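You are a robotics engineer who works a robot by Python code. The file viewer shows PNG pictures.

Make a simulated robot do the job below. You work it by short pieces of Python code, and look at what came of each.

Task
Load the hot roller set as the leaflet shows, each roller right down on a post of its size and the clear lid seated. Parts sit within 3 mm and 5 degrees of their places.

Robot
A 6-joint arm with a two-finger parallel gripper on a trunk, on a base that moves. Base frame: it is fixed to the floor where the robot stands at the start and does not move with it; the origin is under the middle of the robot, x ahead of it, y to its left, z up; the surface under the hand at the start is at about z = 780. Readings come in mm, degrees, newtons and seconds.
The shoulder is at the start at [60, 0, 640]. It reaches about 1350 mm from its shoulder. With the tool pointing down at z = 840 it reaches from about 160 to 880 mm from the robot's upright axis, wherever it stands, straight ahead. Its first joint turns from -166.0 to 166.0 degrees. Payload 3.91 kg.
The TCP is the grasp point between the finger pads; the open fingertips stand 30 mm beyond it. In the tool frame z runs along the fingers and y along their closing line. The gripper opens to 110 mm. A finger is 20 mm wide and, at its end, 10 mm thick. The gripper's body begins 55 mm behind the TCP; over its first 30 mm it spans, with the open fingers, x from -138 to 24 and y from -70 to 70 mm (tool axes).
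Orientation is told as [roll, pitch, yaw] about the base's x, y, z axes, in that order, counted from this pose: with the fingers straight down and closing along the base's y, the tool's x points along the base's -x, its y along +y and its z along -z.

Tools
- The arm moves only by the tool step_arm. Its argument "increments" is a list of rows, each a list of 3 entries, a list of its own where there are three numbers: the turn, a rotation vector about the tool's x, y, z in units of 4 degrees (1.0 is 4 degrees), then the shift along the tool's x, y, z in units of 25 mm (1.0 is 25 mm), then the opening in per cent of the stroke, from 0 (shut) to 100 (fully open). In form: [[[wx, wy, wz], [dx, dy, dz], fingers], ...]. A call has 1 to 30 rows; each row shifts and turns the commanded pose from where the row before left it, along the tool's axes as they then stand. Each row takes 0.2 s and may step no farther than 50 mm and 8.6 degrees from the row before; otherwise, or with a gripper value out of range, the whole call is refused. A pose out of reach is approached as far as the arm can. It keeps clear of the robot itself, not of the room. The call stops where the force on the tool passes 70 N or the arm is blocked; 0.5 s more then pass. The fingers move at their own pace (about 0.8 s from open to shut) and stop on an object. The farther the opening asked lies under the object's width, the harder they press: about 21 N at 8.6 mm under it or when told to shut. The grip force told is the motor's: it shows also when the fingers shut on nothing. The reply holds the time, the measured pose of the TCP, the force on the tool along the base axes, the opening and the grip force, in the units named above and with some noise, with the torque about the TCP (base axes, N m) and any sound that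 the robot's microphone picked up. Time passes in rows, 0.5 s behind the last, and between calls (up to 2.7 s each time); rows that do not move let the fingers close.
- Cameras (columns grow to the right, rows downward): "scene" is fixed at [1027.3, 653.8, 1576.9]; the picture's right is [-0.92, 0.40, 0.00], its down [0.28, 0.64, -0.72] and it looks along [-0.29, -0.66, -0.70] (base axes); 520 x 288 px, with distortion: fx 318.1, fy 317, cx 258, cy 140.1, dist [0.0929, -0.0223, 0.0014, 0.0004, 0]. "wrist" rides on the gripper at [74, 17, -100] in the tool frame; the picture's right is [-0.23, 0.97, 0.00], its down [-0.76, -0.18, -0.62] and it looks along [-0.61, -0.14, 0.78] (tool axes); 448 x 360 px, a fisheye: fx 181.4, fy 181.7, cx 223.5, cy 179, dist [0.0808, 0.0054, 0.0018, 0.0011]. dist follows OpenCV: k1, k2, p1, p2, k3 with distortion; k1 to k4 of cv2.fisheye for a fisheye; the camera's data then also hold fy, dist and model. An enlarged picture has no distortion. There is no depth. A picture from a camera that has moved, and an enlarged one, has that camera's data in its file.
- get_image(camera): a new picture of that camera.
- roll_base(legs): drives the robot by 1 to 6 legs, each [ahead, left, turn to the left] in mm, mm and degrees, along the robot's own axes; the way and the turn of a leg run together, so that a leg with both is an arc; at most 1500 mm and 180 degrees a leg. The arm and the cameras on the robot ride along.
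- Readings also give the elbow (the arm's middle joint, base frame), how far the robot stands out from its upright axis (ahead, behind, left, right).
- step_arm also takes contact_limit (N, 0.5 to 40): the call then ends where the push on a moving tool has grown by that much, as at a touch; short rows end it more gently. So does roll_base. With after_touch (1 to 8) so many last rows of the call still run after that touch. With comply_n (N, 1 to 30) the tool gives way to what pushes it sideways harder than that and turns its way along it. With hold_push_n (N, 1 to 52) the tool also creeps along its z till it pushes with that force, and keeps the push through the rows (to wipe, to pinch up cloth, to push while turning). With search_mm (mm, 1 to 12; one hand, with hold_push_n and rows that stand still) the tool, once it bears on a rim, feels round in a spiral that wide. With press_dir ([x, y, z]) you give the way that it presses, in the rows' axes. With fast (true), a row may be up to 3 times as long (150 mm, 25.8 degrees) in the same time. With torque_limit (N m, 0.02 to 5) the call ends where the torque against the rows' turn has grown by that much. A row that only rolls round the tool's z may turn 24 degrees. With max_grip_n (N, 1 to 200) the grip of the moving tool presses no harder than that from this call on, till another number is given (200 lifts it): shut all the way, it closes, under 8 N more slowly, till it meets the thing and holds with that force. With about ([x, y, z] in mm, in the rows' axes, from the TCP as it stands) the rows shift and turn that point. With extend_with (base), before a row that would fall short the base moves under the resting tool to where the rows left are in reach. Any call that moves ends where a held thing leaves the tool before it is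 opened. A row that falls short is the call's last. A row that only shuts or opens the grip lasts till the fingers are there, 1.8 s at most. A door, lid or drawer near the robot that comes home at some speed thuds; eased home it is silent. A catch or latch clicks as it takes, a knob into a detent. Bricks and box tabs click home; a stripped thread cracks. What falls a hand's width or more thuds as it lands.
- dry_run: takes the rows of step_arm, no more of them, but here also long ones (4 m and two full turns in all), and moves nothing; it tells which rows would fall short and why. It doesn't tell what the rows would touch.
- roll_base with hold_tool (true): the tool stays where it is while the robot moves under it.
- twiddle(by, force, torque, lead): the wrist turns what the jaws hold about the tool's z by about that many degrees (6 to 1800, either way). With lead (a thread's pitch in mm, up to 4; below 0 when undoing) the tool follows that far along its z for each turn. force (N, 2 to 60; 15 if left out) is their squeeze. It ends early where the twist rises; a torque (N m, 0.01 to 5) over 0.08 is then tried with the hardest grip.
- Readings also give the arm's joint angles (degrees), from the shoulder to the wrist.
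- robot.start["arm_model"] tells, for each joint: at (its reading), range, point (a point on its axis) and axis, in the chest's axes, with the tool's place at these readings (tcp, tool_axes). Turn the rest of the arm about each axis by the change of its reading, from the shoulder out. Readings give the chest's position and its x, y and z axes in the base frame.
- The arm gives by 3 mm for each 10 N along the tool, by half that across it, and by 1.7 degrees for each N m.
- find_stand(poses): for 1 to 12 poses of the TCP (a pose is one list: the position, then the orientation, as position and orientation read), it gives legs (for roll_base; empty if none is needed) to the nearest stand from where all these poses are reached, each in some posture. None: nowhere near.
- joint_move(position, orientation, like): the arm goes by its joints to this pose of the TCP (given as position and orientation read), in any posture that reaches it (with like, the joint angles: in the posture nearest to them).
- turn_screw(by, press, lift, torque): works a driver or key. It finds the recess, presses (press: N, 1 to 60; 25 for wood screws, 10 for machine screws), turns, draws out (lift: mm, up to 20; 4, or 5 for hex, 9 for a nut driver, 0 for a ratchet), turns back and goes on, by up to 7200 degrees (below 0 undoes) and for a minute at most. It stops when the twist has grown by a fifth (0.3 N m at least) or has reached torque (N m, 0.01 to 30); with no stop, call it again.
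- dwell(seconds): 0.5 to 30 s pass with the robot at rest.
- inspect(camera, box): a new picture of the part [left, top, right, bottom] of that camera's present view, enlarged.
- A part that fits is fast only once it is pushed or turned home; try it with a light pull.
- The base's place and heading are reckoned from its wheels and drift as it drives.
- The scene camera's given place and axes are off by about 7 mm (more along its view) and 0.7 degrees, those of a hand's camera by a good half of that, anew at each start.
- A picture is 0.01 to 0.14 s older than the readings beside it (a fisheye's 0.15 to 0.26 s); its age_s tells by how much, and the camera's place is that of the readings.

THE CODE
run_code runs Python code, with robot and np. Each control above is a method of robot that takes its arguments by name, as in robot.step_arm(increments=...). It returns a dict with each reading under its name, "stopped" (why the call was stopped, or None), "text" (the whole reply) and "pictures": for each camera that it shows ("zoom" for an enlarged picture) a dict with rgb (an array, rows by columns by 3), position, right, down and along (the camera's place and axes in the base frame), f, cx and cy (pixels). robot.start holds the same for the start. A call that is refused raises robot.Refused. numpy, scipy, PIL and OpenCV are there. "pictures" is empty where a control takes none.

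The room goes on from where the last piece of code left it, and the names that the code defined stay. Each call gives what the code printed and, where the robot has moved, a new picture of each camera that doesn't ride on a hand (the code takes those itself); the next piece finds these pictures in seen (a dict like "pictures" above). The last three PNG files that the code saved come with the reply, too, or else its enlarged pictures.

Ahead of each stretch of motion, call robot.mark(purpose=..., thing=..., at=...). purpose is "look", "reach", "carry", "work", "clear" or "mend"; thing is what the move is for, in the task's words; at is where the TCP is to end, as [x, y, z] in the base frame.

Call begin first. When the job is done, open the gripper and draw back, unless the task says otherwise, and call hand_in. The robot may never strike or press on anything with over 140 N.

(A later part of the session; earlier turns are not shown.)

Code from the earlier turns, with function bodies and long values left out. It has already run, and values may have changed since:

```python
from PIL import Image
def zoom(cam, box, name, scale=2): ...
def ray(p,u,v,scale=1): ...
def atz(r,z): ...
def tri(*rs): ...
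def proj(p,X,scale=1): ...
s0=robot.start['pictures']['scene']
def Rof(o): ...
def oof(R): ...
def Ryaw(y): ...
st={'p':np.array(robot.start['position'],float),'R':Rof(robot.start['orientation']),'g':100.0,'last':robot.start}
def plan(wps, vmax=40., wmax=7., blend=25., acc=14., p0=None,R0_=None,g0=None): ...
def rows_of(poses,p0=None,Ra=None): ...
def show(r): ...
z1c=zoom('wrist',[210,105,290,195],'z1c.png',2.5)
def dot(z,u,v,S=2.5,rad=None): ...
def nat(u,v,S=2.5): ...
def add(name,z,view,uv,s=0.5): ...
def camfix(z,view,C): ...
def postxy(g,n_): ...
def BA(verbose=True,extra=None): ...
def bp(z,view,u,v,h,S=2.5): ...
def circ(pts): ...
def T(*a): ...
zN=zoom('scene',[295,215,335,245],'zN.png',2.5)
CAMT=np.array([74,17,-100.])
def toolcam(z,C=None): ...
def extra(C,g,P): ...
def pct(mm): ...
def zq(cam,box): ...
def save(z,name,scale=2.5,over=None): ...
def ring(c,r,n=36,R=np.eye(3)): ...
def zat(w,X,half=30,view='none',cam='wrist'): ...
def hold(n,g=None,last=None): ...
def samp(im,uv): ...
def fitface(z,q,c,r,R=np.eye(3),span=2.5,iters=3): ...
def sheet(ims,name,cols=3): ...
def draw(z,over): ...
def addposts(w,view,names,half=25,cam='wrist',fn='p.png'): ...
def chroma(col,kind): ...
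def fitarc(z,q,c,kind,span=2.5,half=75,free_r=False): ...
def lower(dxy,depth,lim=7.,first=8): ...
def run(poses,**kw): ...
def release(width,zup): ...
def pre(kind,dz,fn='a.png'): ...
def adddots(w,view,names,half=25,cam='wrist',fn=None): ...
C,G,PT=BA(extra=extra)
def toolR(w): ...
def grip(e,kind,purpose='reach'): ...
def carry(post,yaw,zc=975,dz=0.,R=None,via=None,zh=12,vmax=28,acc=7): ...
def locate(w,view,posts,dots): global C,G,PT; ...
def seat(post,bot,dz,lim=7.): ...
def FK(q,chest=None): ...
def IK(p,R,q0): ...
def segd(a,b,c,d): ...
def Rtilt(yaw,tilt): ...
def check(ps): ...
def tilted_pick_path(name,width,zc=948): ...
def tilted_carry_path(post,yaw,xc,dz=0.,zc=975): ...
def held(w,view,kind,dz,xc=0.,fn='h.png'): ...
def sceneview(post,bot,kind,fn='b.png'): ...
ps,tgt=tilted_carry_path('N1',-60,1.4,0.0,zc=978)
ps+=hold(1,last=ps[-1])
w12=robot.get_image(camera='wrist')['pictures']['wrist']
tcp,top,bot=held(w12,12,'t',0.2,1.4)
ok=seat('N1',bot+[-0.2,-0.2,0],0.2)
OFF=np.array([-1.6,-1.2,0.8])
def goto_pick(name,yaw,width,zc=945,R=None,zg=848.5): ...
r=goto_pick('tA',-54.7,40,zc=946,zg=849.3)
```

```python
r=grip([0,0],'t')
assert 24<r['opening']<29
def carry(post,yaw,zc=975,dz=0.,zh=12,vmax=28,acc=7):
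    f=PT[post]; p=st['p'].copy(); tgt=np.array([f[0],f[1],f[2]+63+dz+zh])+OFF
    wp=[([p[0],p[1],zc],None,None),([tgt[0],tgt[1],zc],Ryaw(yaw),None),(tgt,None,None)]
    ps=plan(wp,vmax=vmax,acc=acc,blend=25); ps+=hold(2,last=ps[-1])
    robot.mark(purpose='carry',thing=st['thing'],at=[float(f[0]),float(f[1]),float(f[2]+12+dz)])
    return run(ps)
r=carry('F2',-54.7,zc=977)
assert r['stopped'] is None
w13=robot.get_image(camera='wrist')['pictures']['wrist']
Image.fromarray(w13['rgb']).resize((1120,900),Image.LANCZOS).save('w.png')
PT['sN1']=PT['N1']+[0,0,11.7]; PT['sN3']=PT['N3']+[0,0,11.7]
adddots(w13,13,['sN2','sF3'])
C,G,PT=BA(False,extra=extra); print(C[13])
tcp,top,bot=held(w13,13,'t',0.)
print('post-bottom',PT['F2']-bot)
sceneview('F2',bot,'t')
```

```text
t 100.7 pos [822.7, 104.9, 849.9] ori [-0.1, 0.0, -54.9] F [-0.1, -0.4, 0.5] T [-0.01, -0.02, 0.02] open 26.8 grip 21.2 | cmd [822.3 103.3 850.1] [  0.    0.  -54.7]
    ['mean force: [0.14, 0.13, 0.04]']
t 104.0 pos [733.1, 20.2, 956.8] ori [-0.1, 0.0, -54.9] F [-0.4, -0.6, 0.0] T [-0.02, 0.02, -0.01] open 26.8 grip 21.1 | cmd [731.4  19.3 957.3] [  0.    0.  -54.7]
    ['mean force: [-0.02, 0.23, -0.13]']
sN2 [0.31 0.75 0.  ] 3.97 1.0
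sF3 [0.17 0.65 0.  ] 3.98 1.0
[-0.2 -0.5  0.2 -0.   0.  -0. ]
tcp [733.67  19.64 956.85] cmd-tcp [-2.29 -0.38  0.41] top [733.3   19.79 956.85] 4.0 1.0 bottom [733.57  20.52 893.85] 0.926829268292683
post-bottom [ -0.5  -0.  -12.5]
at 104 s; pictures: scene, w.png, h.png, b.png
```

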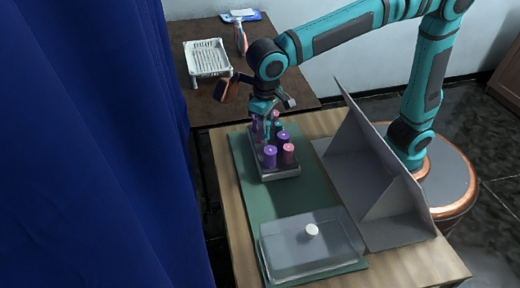

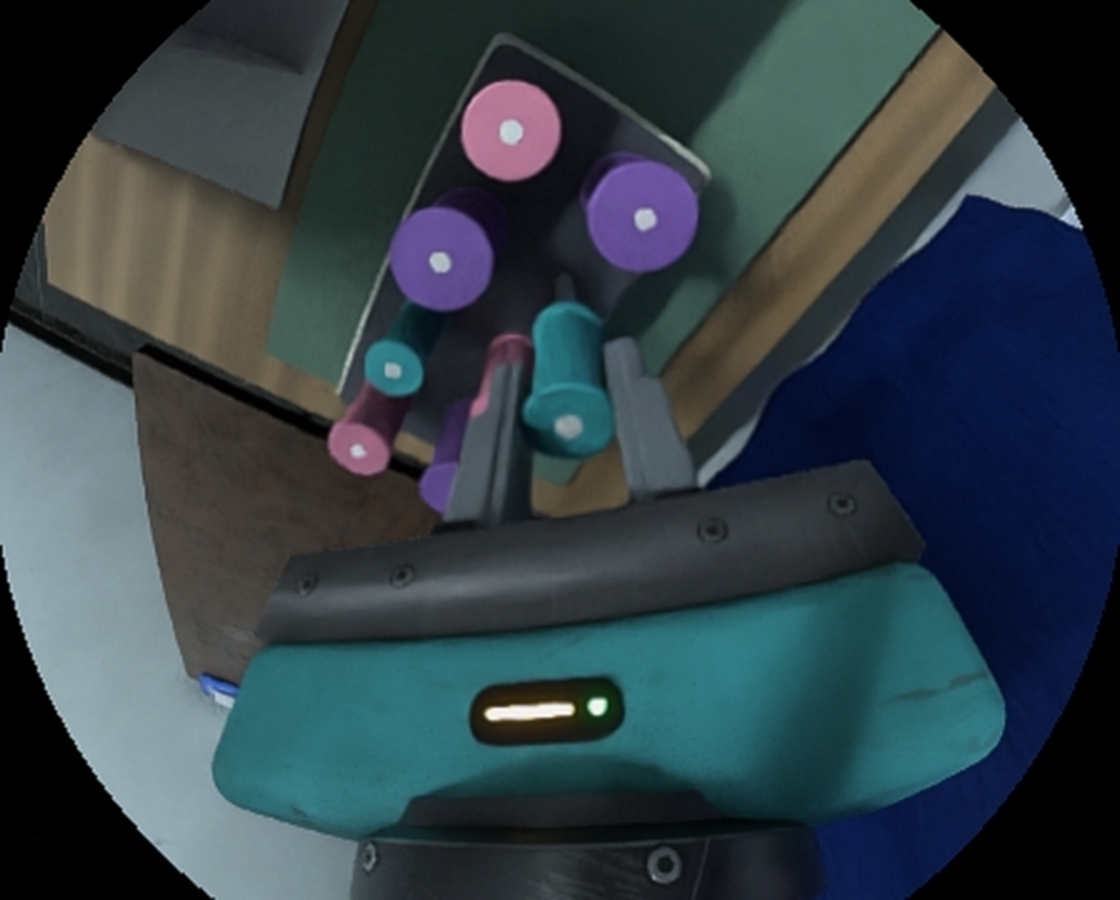

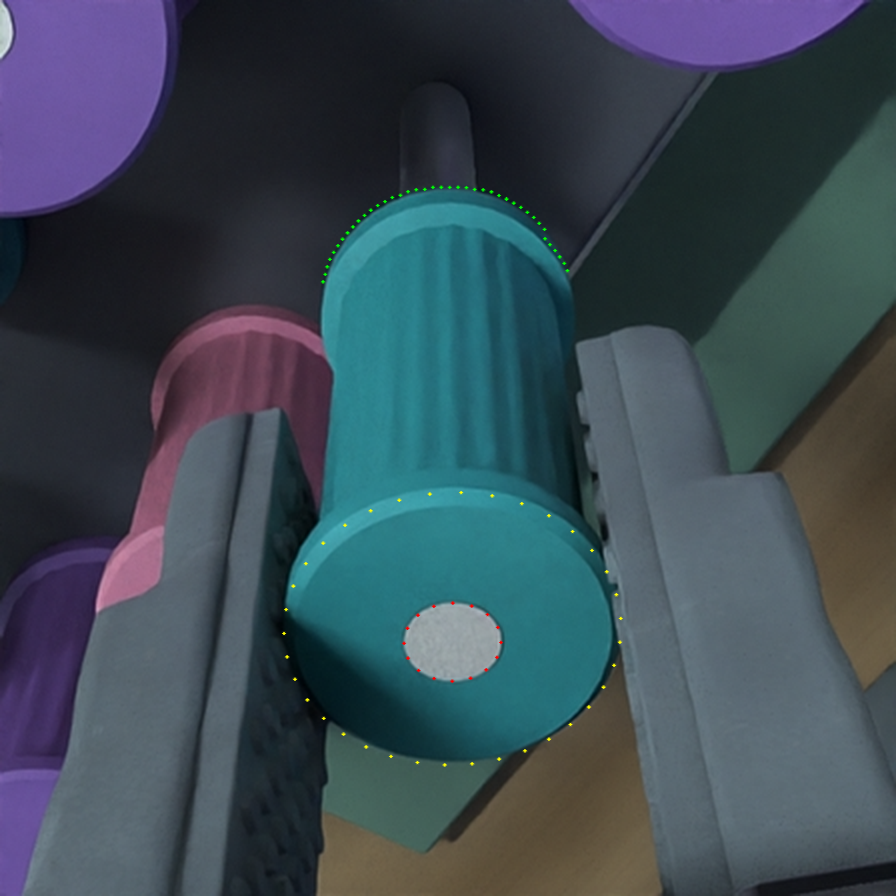

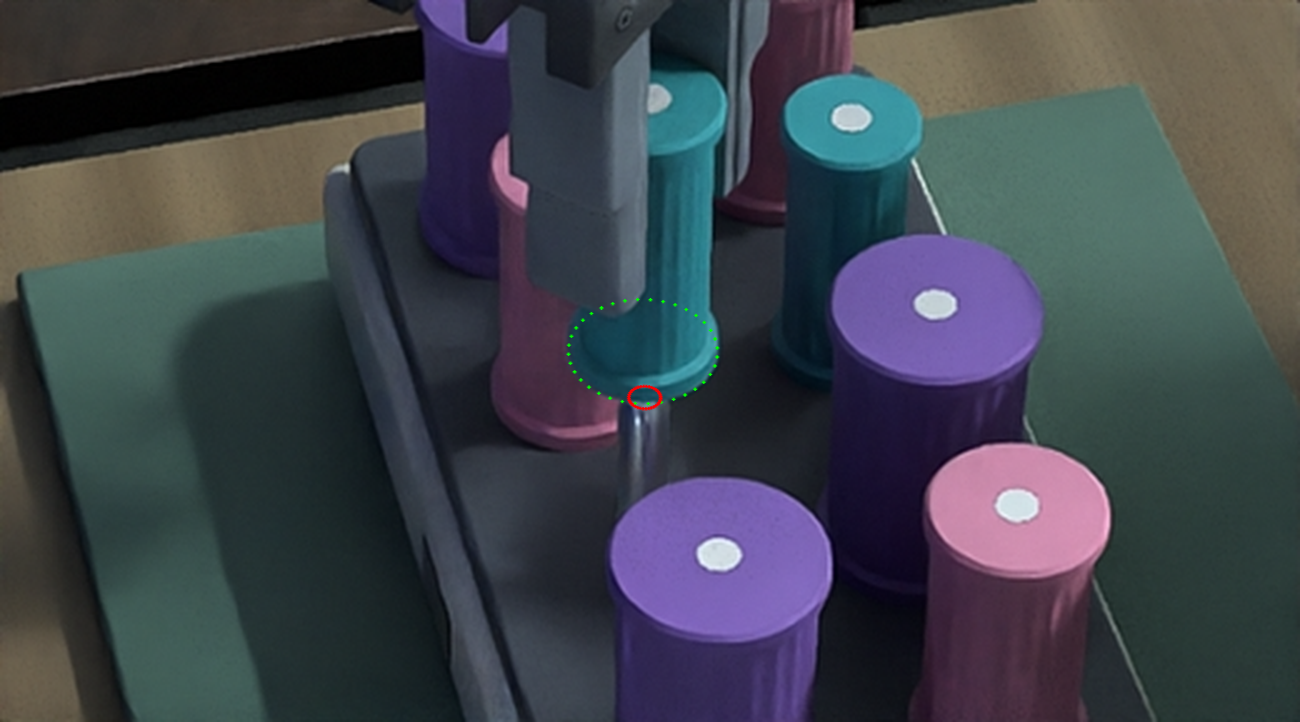

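```python
for n_ in ['N0','N1','N3']: PT['s'+n_]=PT[n_]+[0,0,11.7]
adddots(w13,13,['sN0','sN1','sN3']); adddots(s0,'s',['sN1','sN3'],22,'scene')
z13a=zq('wrist',[150,5,300,110]); z13b=zq('wrist',[110,70,210,200])
save(z13a,'a.png'); save(z13b,'b.png')
ok=seat('F2',bot,0.0)
assert ok
release(35,945)
zLid=zq('scene',[252,200,372,288]); save(zLid,'c.png')
```

```text
sN0 [-0.49  0.05  0.  ] 3.96 0.98
sN1 [ 0.59 -0.14  0.  ] 3.98 1.0
sN3 [0.14 0.21 0.  ] 3.98 1.0
sN1 [ 0.47 -0.28  0.  ] 3.87 0.81
sN3 [0.19 0.08 0.  ] 3.96 0.81
t 107.8 pos [732.3, 21.0, 893.8] ori [-0.1, 0.0, -54.9] F [0.3, -1.3, 1.6] T [-0.07, 0.0, 0.01] open 26.8 grip 20.7 | cmd [730.8  19.2 894.6] [  0.    0.  -54.7]
    ["stopped in row 16: the force on the tool changed by as much as was asked; the commanded pose now lies on the row's line, as far along as the tool got"]
z 893.3 expected 892.9
t 108.3 pos [731.9, 20.7, 893.5] ori [-0.1, 0.1, -54.8] F [-1.0, -0.4, -0.2] T [0.01, -0.01, -0.04] open 34.8 grip 0.0 | cmd [730.8  19.2 894.6] [  0.    0.  -54.7]
    ['mean force: [0.5, -0.37, 0.3]']
at 108 s; pictures: scene, a.png, b.png, c.png
```

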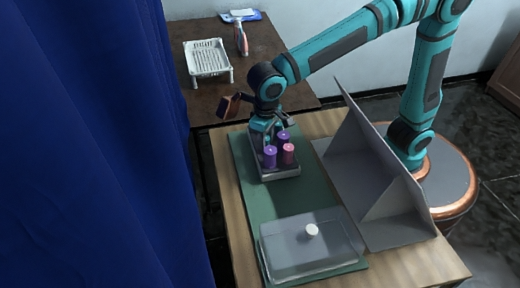

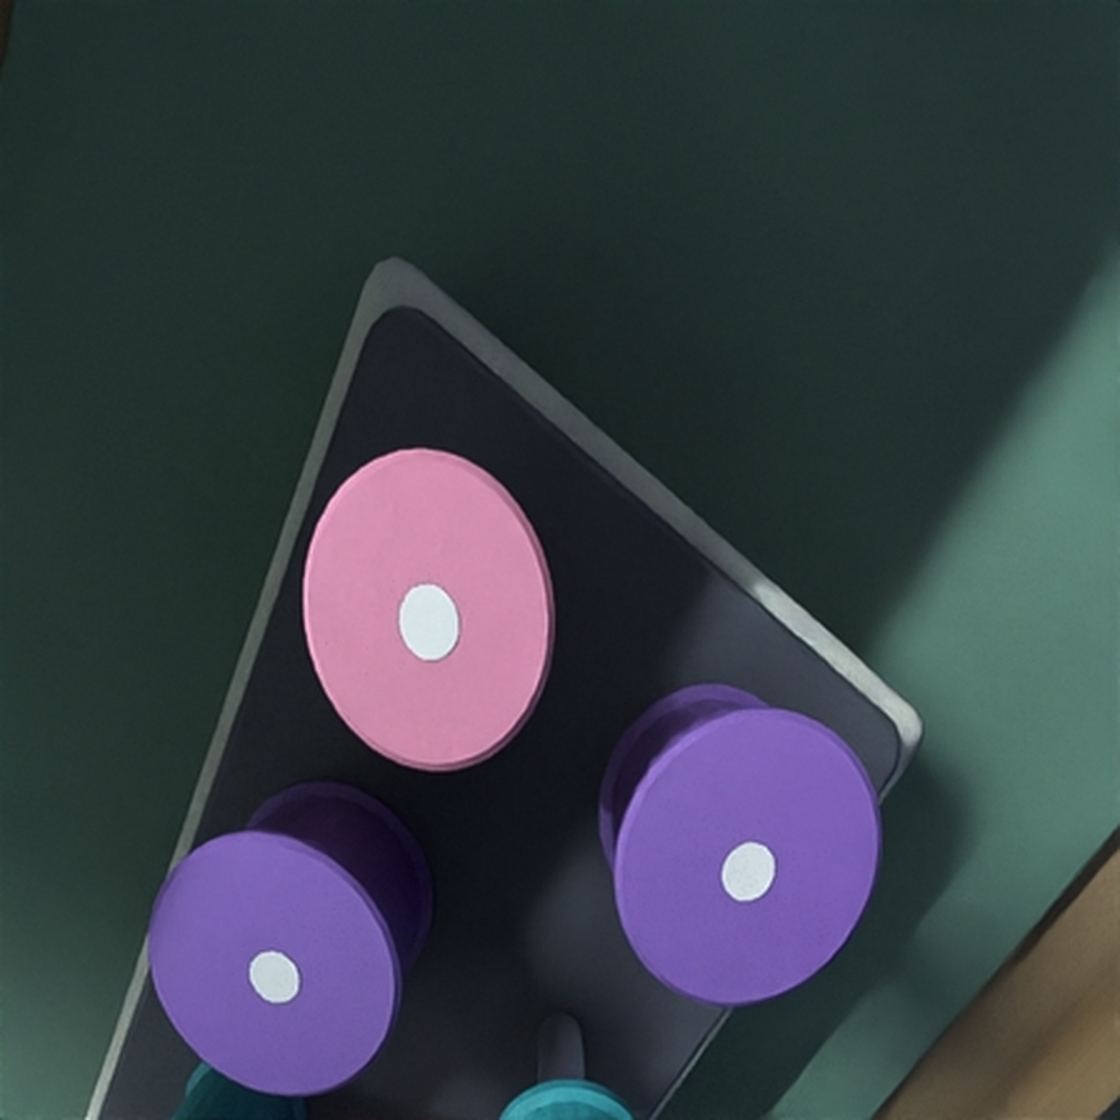

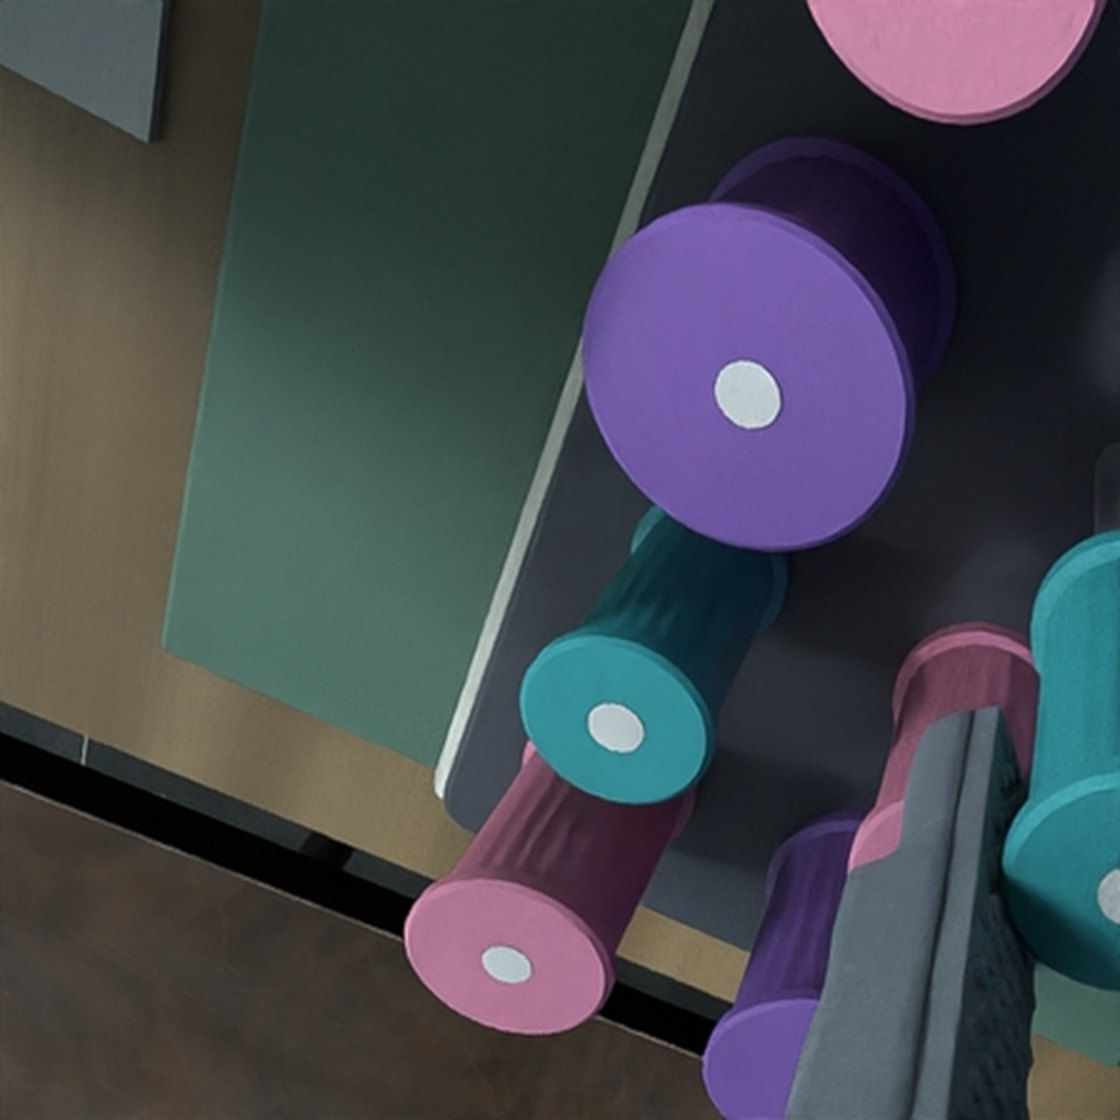

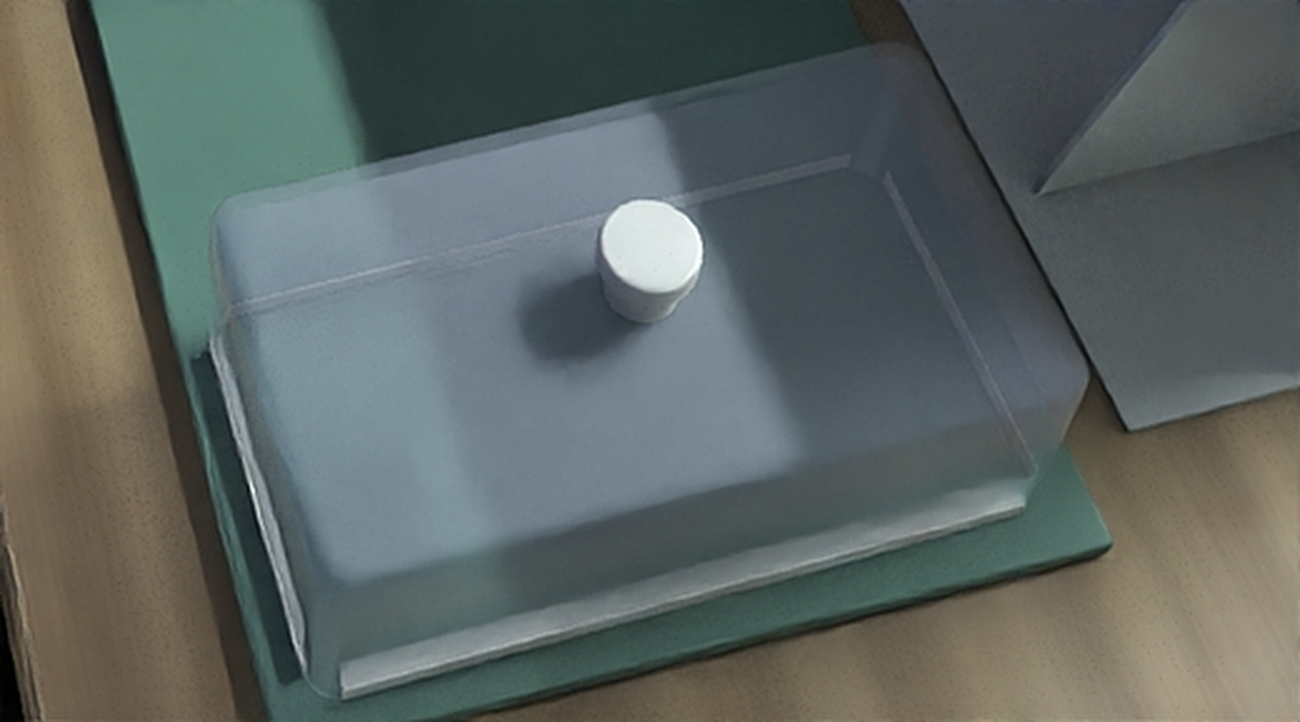

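```python
C,G,PT=BA(False,extra=extra)
print({k:np.round(v,1).tolist() for k,v in PT.items() if k[0]=='s'},G)
kn=PT['knob']; print('knob',kn)
qN=camfix(zN,'s',C)
c,r_,ok=fitface(zN,qN,kn,13,span=3); print('knob top',c,r_,ok)
for h in (858,860,862,864,866,868,870):
    pts=[bp(zN,'s',*p_,h) for p_ in [(439,474),(462,520),(505,553),(560,568),(610,555),(645,518)]]
    print(h,circ(pts))
zm=PT['m0'][2]
for uv in [(343,698),(1025,511),(303,676),(210,343)]: print('lid foot',bp(zLid,'s',*uv,zm))
a,b=bp(zLid,'s',343,698,zm),bp(zLid,'s',1025,511,zm); print(np.degrees(np.arctan2(*(a-b)[1::-1])))
a,b=bp(zLid,'s',232,305,zm+7),bp(zLid,'s',849,155,zm+7); print(a,b,np.degrees(np.arctan2(*(a-b)[1::-1])))
a,b=bp(z1c,1,828,878,zm),bp(z1c,1,915,80,zm); print(a,b,np.degrees(np.arctan2(*(a-b)[1::-1])))
# base frame coordinates of plate edges
def bf(X):
    th=np.radians(G[3]); d=np.array(X)[:2]-G[:2]; return np.round([d@[-np.sin(th),np.cos(th)],d@[np.cos(th),np.sin(th)]],1)
for uv in [(370,335),(190,840),(425,313),(885,722),(895,765)]: print('plate',bf(bp(z13a,13,*uv,828)))
for uv in [(368,280),(95,1100),(415,265),(915,710),(915,752)]: print('white',bf(bp(z13a,13,*uv,822)))
for uv in [(712,5),(450,790),(470,828),(750,948)]: print('plate',bf(bp(z13b,13,*uv,829)))
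zBase=zq('scene',[250,155,310,190]); save(zBase,'a.png')
```

```text
{'sF3': [742.0, 73.1, 893.4], 'sN0': [657.5, -82.3, 886.9], 'sN1': [669.4, -23.0, 893.5], 'sN2': [677.6, 30.6, 893.4], 'sN3': [687.3, 83.4, 893.2]} [700.9  -1.3 881.4  -9.8  53.9  55.9]
knob [757.8 341.7 889.3]
knob top [758.3 342.6 889.3] 14.279632535206296 0.5833333333333334
858 (array([755.9, 339.3]), np.float64(10.875322921647205))
860 (array([756.6, 340.2]), np.float64(10.844896541472451))
862 (array([757.4, 341. ]), np.float64(10.814470161282065))
864 (array([758.1, 341.9]), np.float64(10.784043781096155))
866 (array([758.9, 342.8]), np.float64(10.753617400866046))
868 (array([759.6, 343.7]), np.float64(10.723191020699245))
870 (array([760.4, 344.5]), np.float64(10.692764640510555))
lid foot [872.7 387.1 785.8]
lid foot [659.2 418.6 785.8]
lid foot [880.7 376.8 785.8]
lid foot [864.4 270.4 785.8]
-8.395470927201938
[854.3 264.5 792.8] [643.9 296.  792.8] -8.509701253237667
[861.9 267.3 785.8] [645.4 297.5 785.8] -7.957215927556718
plate [105.1 -57.8]
plate [ 19.4 -58.8]
plate [112.  -51.3]
plate [111.1  50.6]
plate [106.9  57.3]
white [110.9 -61.8]
white [-50.8 -61.2]
white [116.4 -56. ]
white [116.2  56. ]
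white [111.1  61.1]
plate [ 51.5 -58.2]
plate [-104.4  -56.8]
plate [-111.8  -50.7]
plate [-111.4   13.1]
at 108 s; pictures: a.png
```

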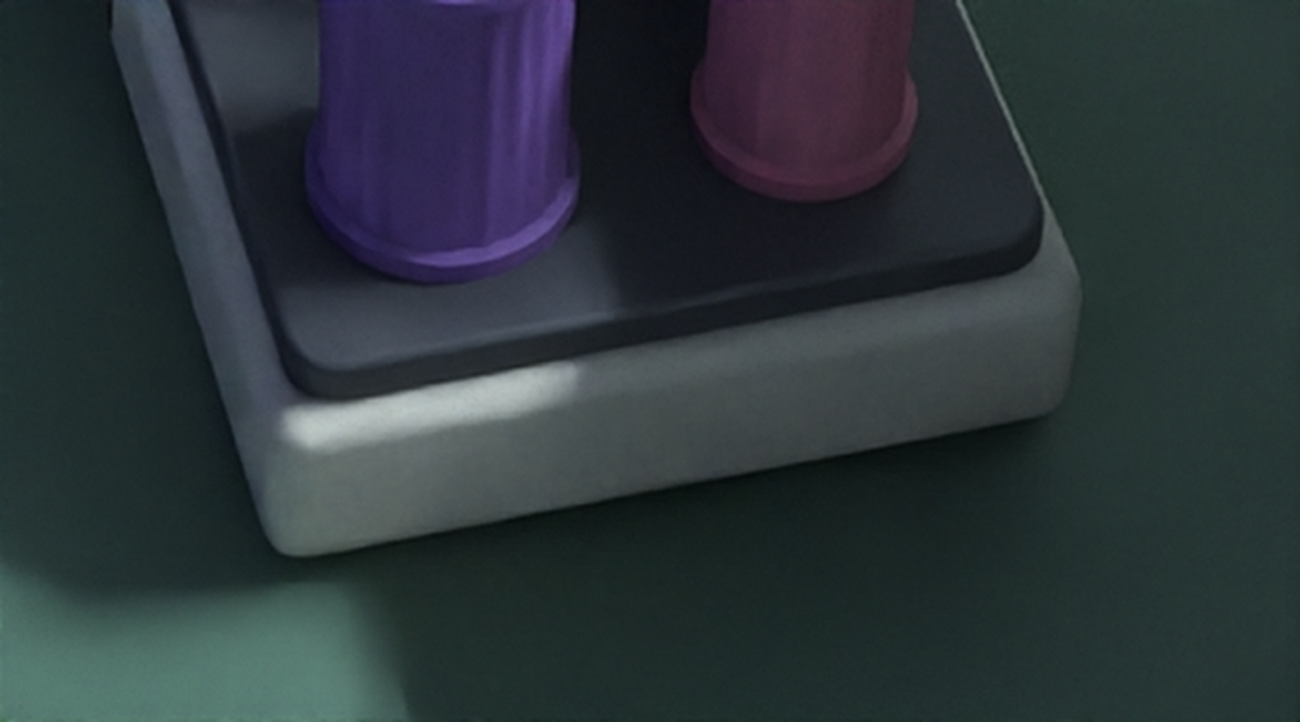

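```python
st['thing']='clear lid'
OFF=np.array([-1.7,-1.0,0.8])
PT['knob']=np.array([758.0,342.0,889.3])
tgt=np.array([758.0,342.0,898.])+OFF; p=st['p'].copy()
ps=plan([([p[0],p[1],948],None,None),([tgt[0],tgt[1],952],Ryaw(-98.3),pct(46)),(tgt,None,None)],vmax=36,acc=9,blend=18)
ps+=hold(2,last=ps[-1])
check(ps)
robot.mark(purpose='reach',thing='clear lid',at=(tgt-OFF).tolist())
r=run(ps)
w14=robot.get_image(camera='wrist')['pictures']['wrist']
Image.fromarray(w14['rgb']).resize((1344,1080),Image.LANCZOS).save('w.png')
z=zq('wrist',[170,105,290,225]); q=toolcam(z,C); R=st['R']
top,r_,ok=fitface(z,q,R.T@[0,0,-8.7],14,R=R.T,span=3); print(R@top,r_,ok)
save(z,'a.png',2,over=[(proj(q,ring(top,r_,R=R.T)),(255,0,0)),(proj(q,ring([0,0,34],10.8)),(0,255,0))])
```

```text
[[ 733   20  901   82  161  159  956]
 [ 733   20  916   92  158  155  971]
 [ 733   22  938  105  158  152  993]
 [ 735   45  948  111  160  149 1003]
 [ 737   79  948  111  164  145 1003]
 [ 740  113  948  111  168  141 1003]
 [ 743  147  949  110  172  138 1004]
 [ 745  181  949  110  176  135 1004]
 [ 748  215  950  109  181  132 1005]
 [ 751  249  950  108  185  131 1005]
 [ 753  283  950  107  189  129 1005]
 [ 756  317  951  105  194  128 1006]
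 [ 758  340  942   98  199  127  997]
 [ 758  342  920   85  200  130  975]
 [ 758  342  905   76  202  133  960]
 [ 758  342  898   71  203  135  953]
 [ 758  342  898   71  203  135  953]
 [ 758  342  898   71  203  135  953]]
t 112.0 pos [757.2, 343.0, 898.2] ori [0.0, 0.0, -98.4] F [-0.9, 0.9, 3.2] T [-0.04, 0.0, 0.01] open 46.1 grip 0.2 | cmd [756.3 341.  898.8] [  0.    0.  -98.3]
    ['mean force: [0.51, -0.05, 1.58]']
[-0.5 -0.6 -8.7] 14.79876348105751 0.625
at 112 s; pictures: scene, w.png, a.png
```

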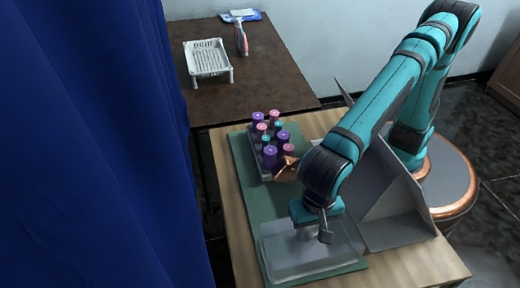

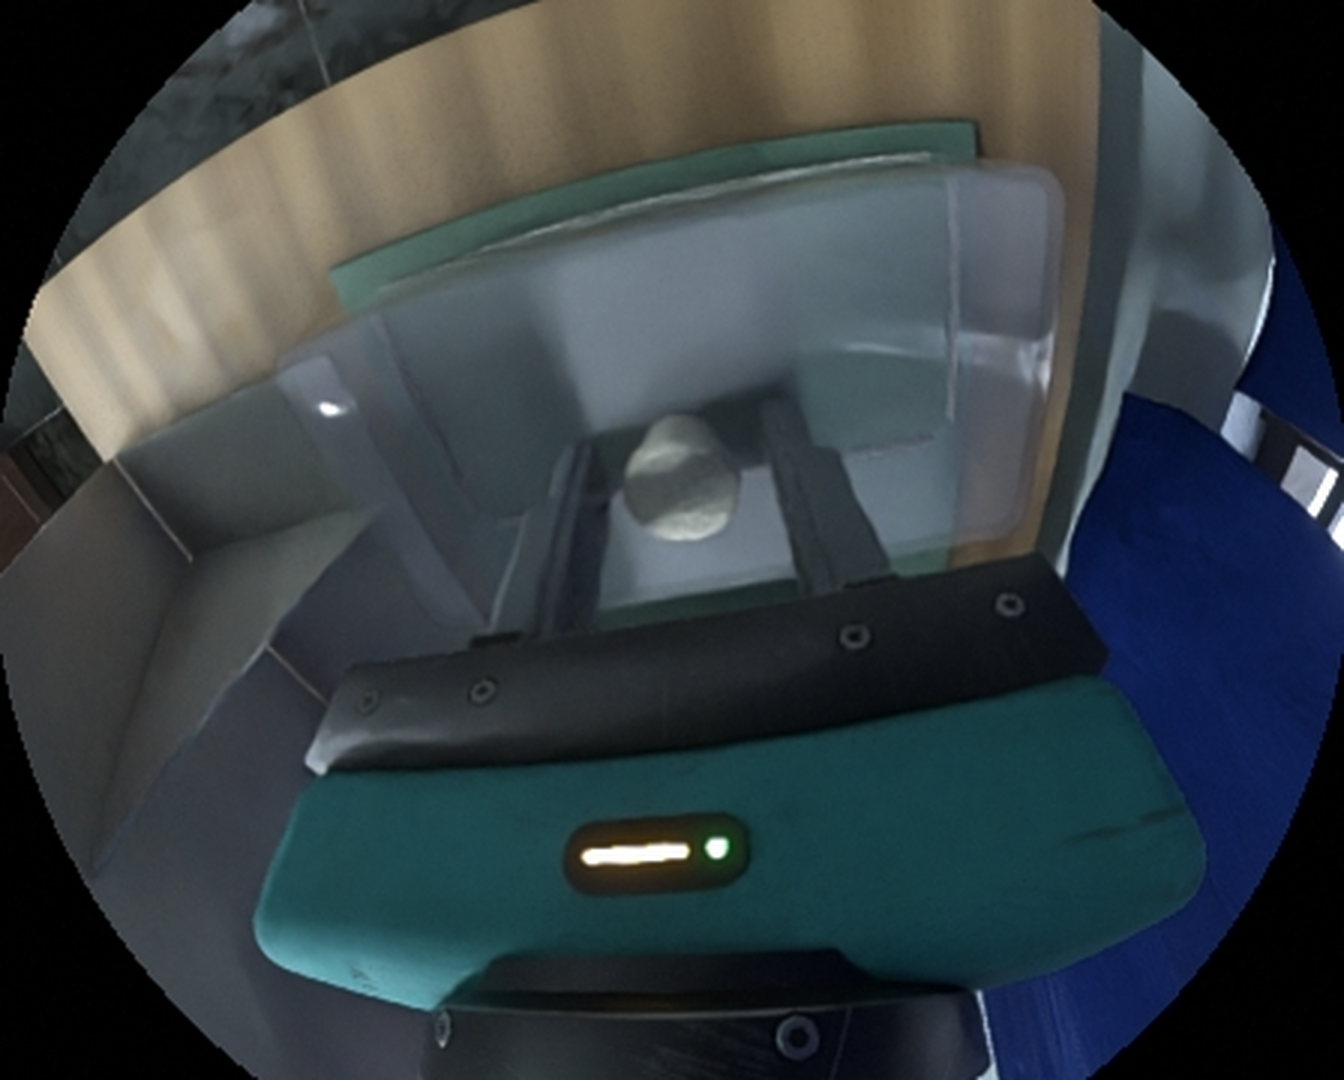

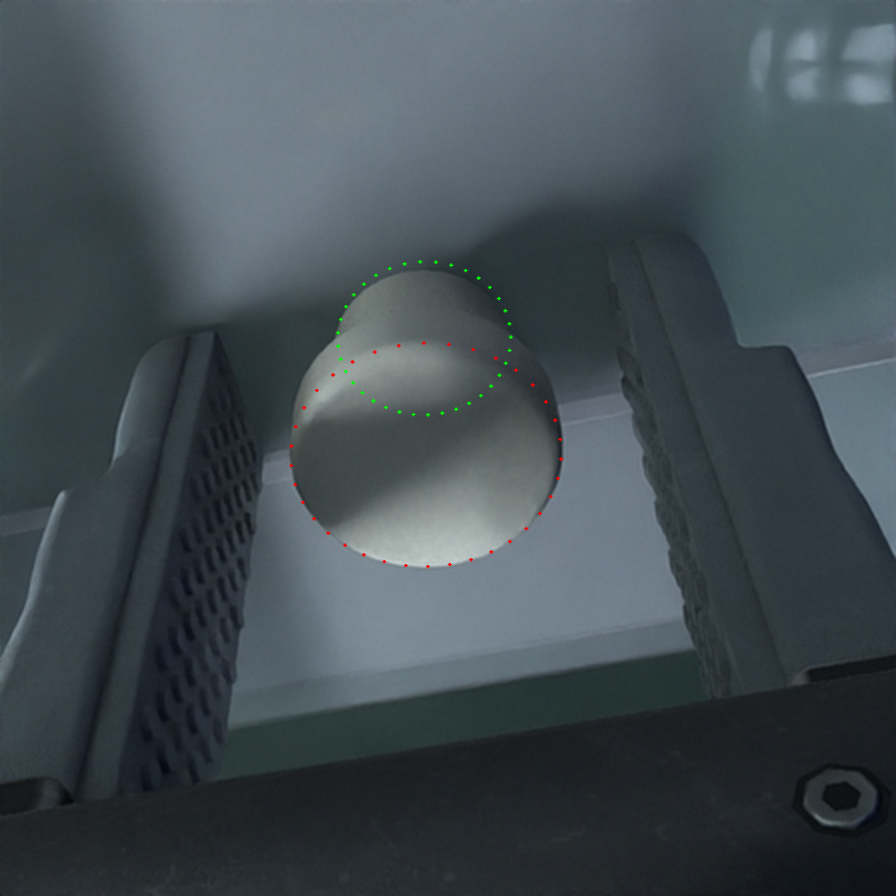

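```python
z14a=zq('wrist',[285,30,345,90]); z14b=zq('wrist',[100,70,160,130])
save(z14a,'a.png'); save(z14b,'b.png')
print(z14a['f'],z14b['f'], np.array(w14['position'])-toolR(w14)@CAMT, oof(toolR(w14)))
```

```text
737.0 910.2 [758.  342.1 896.8] [  0.1   0.1 -98.3]
at 112 s; pictures: a.png, b.png
```

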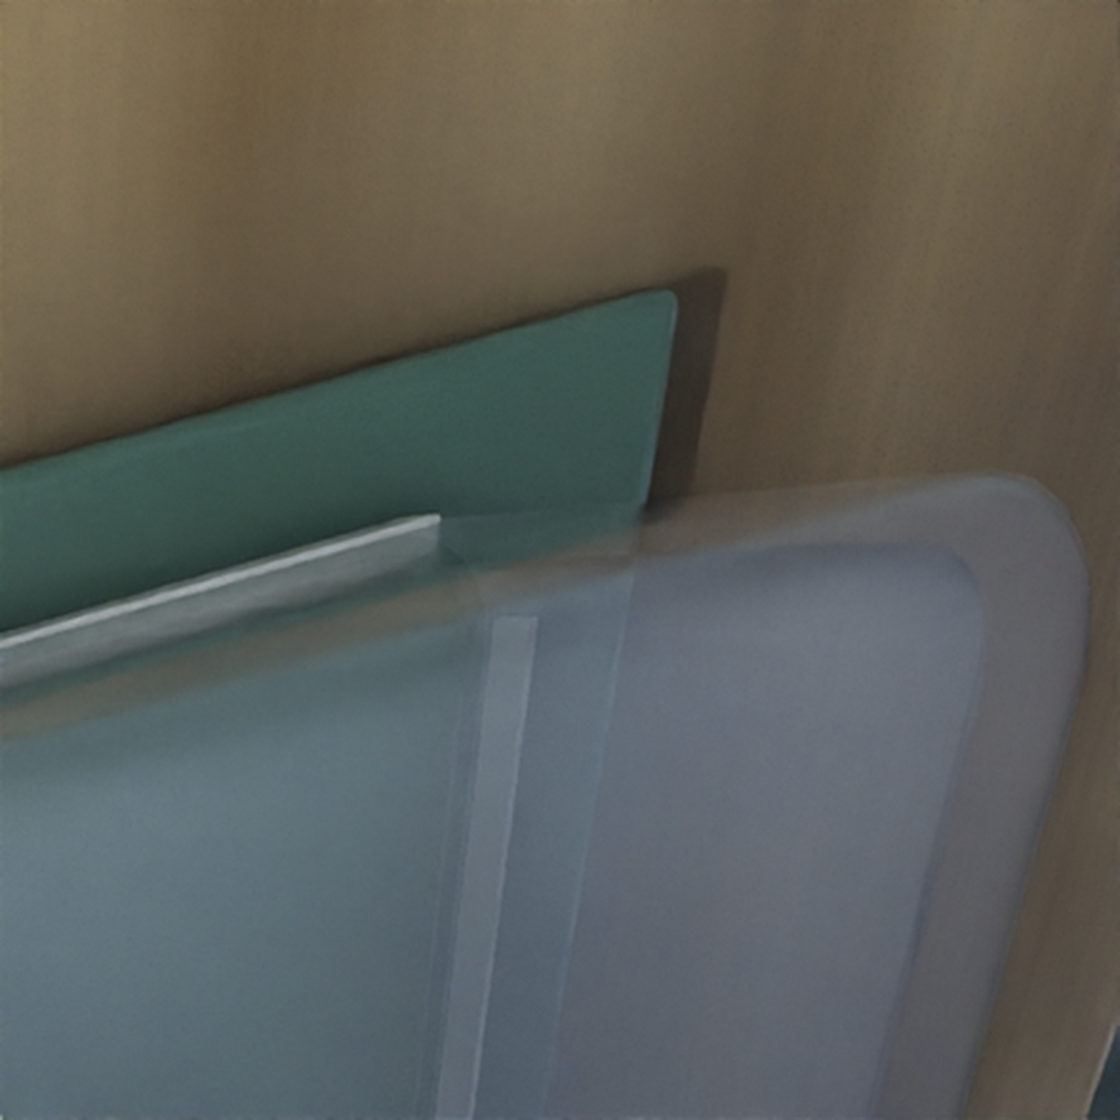

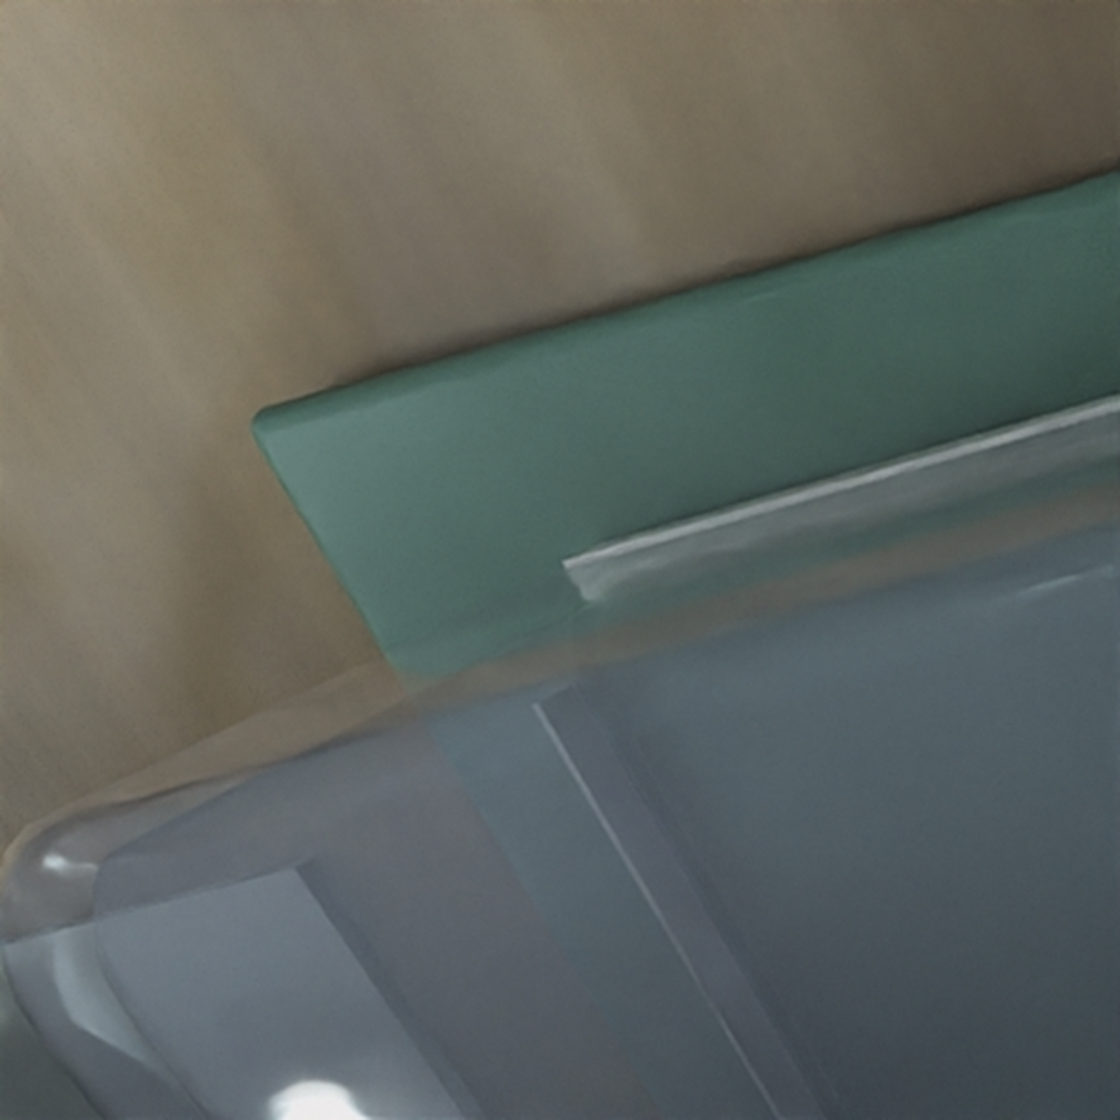

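```python
def tp(z,u,v,zt): # point in tool frame at tool z = zt
    o,d=ray(toolcam(z,C),u,v,2.5); return o+d*(zt-o[2])/d[2]
zt=897.5-786.3
A_=tp(z14a,440,514,zt); B_=tp(z14b,562,561,zt); print(A_,B_,(A_+B_)/2,np.linalg.norm(A_-B_),np.degrees(np.arctan2((A_-B_)[0],(A_-B_)[1])))
print(tp(z14a,535,617,zt-6),tp(z14b,533,704,zt-6))
for X in (A_,B_): print(np.array([757.9,342.3,897.5])+Ryaw(-98.3)@X)
print(bp(z14b,'none',258,425,785.6),PT['m2'])
```

```text
[ 61.4 110.2 111.2] [  61.5 -112.3  111.2] [ 61.5  -1.  111.2] 222.5488216775508 -0.027835955896482262
[ 52.6 116.7 105.2] [  52.6 -118.   105.2]
[875.9 387.2 786.3]
[655.7 419.4 786.3]
[640.1 436.8 785.6] [641.8 436.9 785.6]
at 112 s; pictures: none, as the robot has not moved
```

```python
p=st['p']+[-0.3,-0.3,2.0]
robot.mark(purpose='reach',thing='clear lid',at=(p-OFF).tolist())
r=run([(p,st['R'],st['g']),(p,st['R'],0.),(p,st['R'],0.)])
assert 26<r['opening']<33
tgt=np.array([G[0],G[1],903+113.5])+OFF
ps=plan([(p+[0,0,45],None,None),(p+[-10,-60,128],Ryaw(-88),None),(tgt+[4,22,16],Ryaw(G[3]),None),(tgt,None,None)],vmax=28,wmax=7,acc=6,blend=28)
ps+=hold(2,last=ps[-1])
for q_ in ps: print(q_[0],round(oof(q_[1])[2]),end=' | ')
print(robot.dry_run(increments=rows_of(ps))['text'])
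robot.mark(purpose='carry',thing='clear lid',at=[float(G[0]),float(G[1]),937.])
r=run(ps)
w15=robot.get_image(camera='wrist')['pictures']['wrist']
Image.fromarray(w15['rgb']).resize((1344,1080),Image.LANCZOS).save('w.png')
z15a=zq('wrist',[285,30,345,90]); z15b=zq('wrist',[100,70,160,130])
save(z15a,'a.png'); save(z15b,'b.png')
```

```text
t 113.5 pos [757.6, 342.5, 898.5] ori [0.1, -0.1, -98.4] F [0.3, 0.6, 0.1] T [0.03, -0.2, 0.06] open 28.8 grip 20.8 | cmd [756.  340.7 900.8] [  0.    0.  -98.3]
    ['mean force: [-0.12, 0.54, 0.15]']
[756.  340.7 905.5] -98 | [756.  340.7 916. ] -98 | [755.8 339.5 931.9] -98 | [754.8 333.5 952.1] -97 | [752.5 319.8 974.7] -95 | [749.9 303.9 996.6] -92 | [ 747.1  287.5 1016.7] -89 | [ 743.9  268.1 1027.5] -84 | [ 740.3  245.9 1029.4] -78 | [ 736.6  223.2 1029.8] -71 | [ 732.8  200.4 1030.2] -64 | [ 729.1  177.7 1030.6] -57 | [ 725.4  155.  1031. ] -50 | [ 721.6  132.3 1031.4] -44 | [ 717.9  109.6 1031.7] -37 | [ 714.2   86.9 1032.1] -30 | [ 710.5   64.2 1032.5] -23 | [ 706.7   41.5 1032.9] -16 | [ 703.7   23.2 1030. ] -12 | [ 701.4    9.8 1026. ] -10 | [ 699.8    1.4 1020. ] -10 | [ 699.2   -2.3 1017.3] -10 | [ 699.2   -2.3 1017.3] -10 | [ 699.2   -2.3 1017.3] -10 | every row is in reach
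t 119.2 pos [699.2, -1.4, 1016.3] ori [0.0, 0.0, -9.8] F [-0.5, 0.2, -2.6] T [0.0, 0.01, -0.01] open 28.8 grip 21.1 | cmd [ 699.2   -2.3 1017.3] [ 0.   0.  -9.8]
    ['mean force: [-0.19, -0.02, -1.89]']
at 119 s; pictures: scene, w.png, a.png, b.png
```

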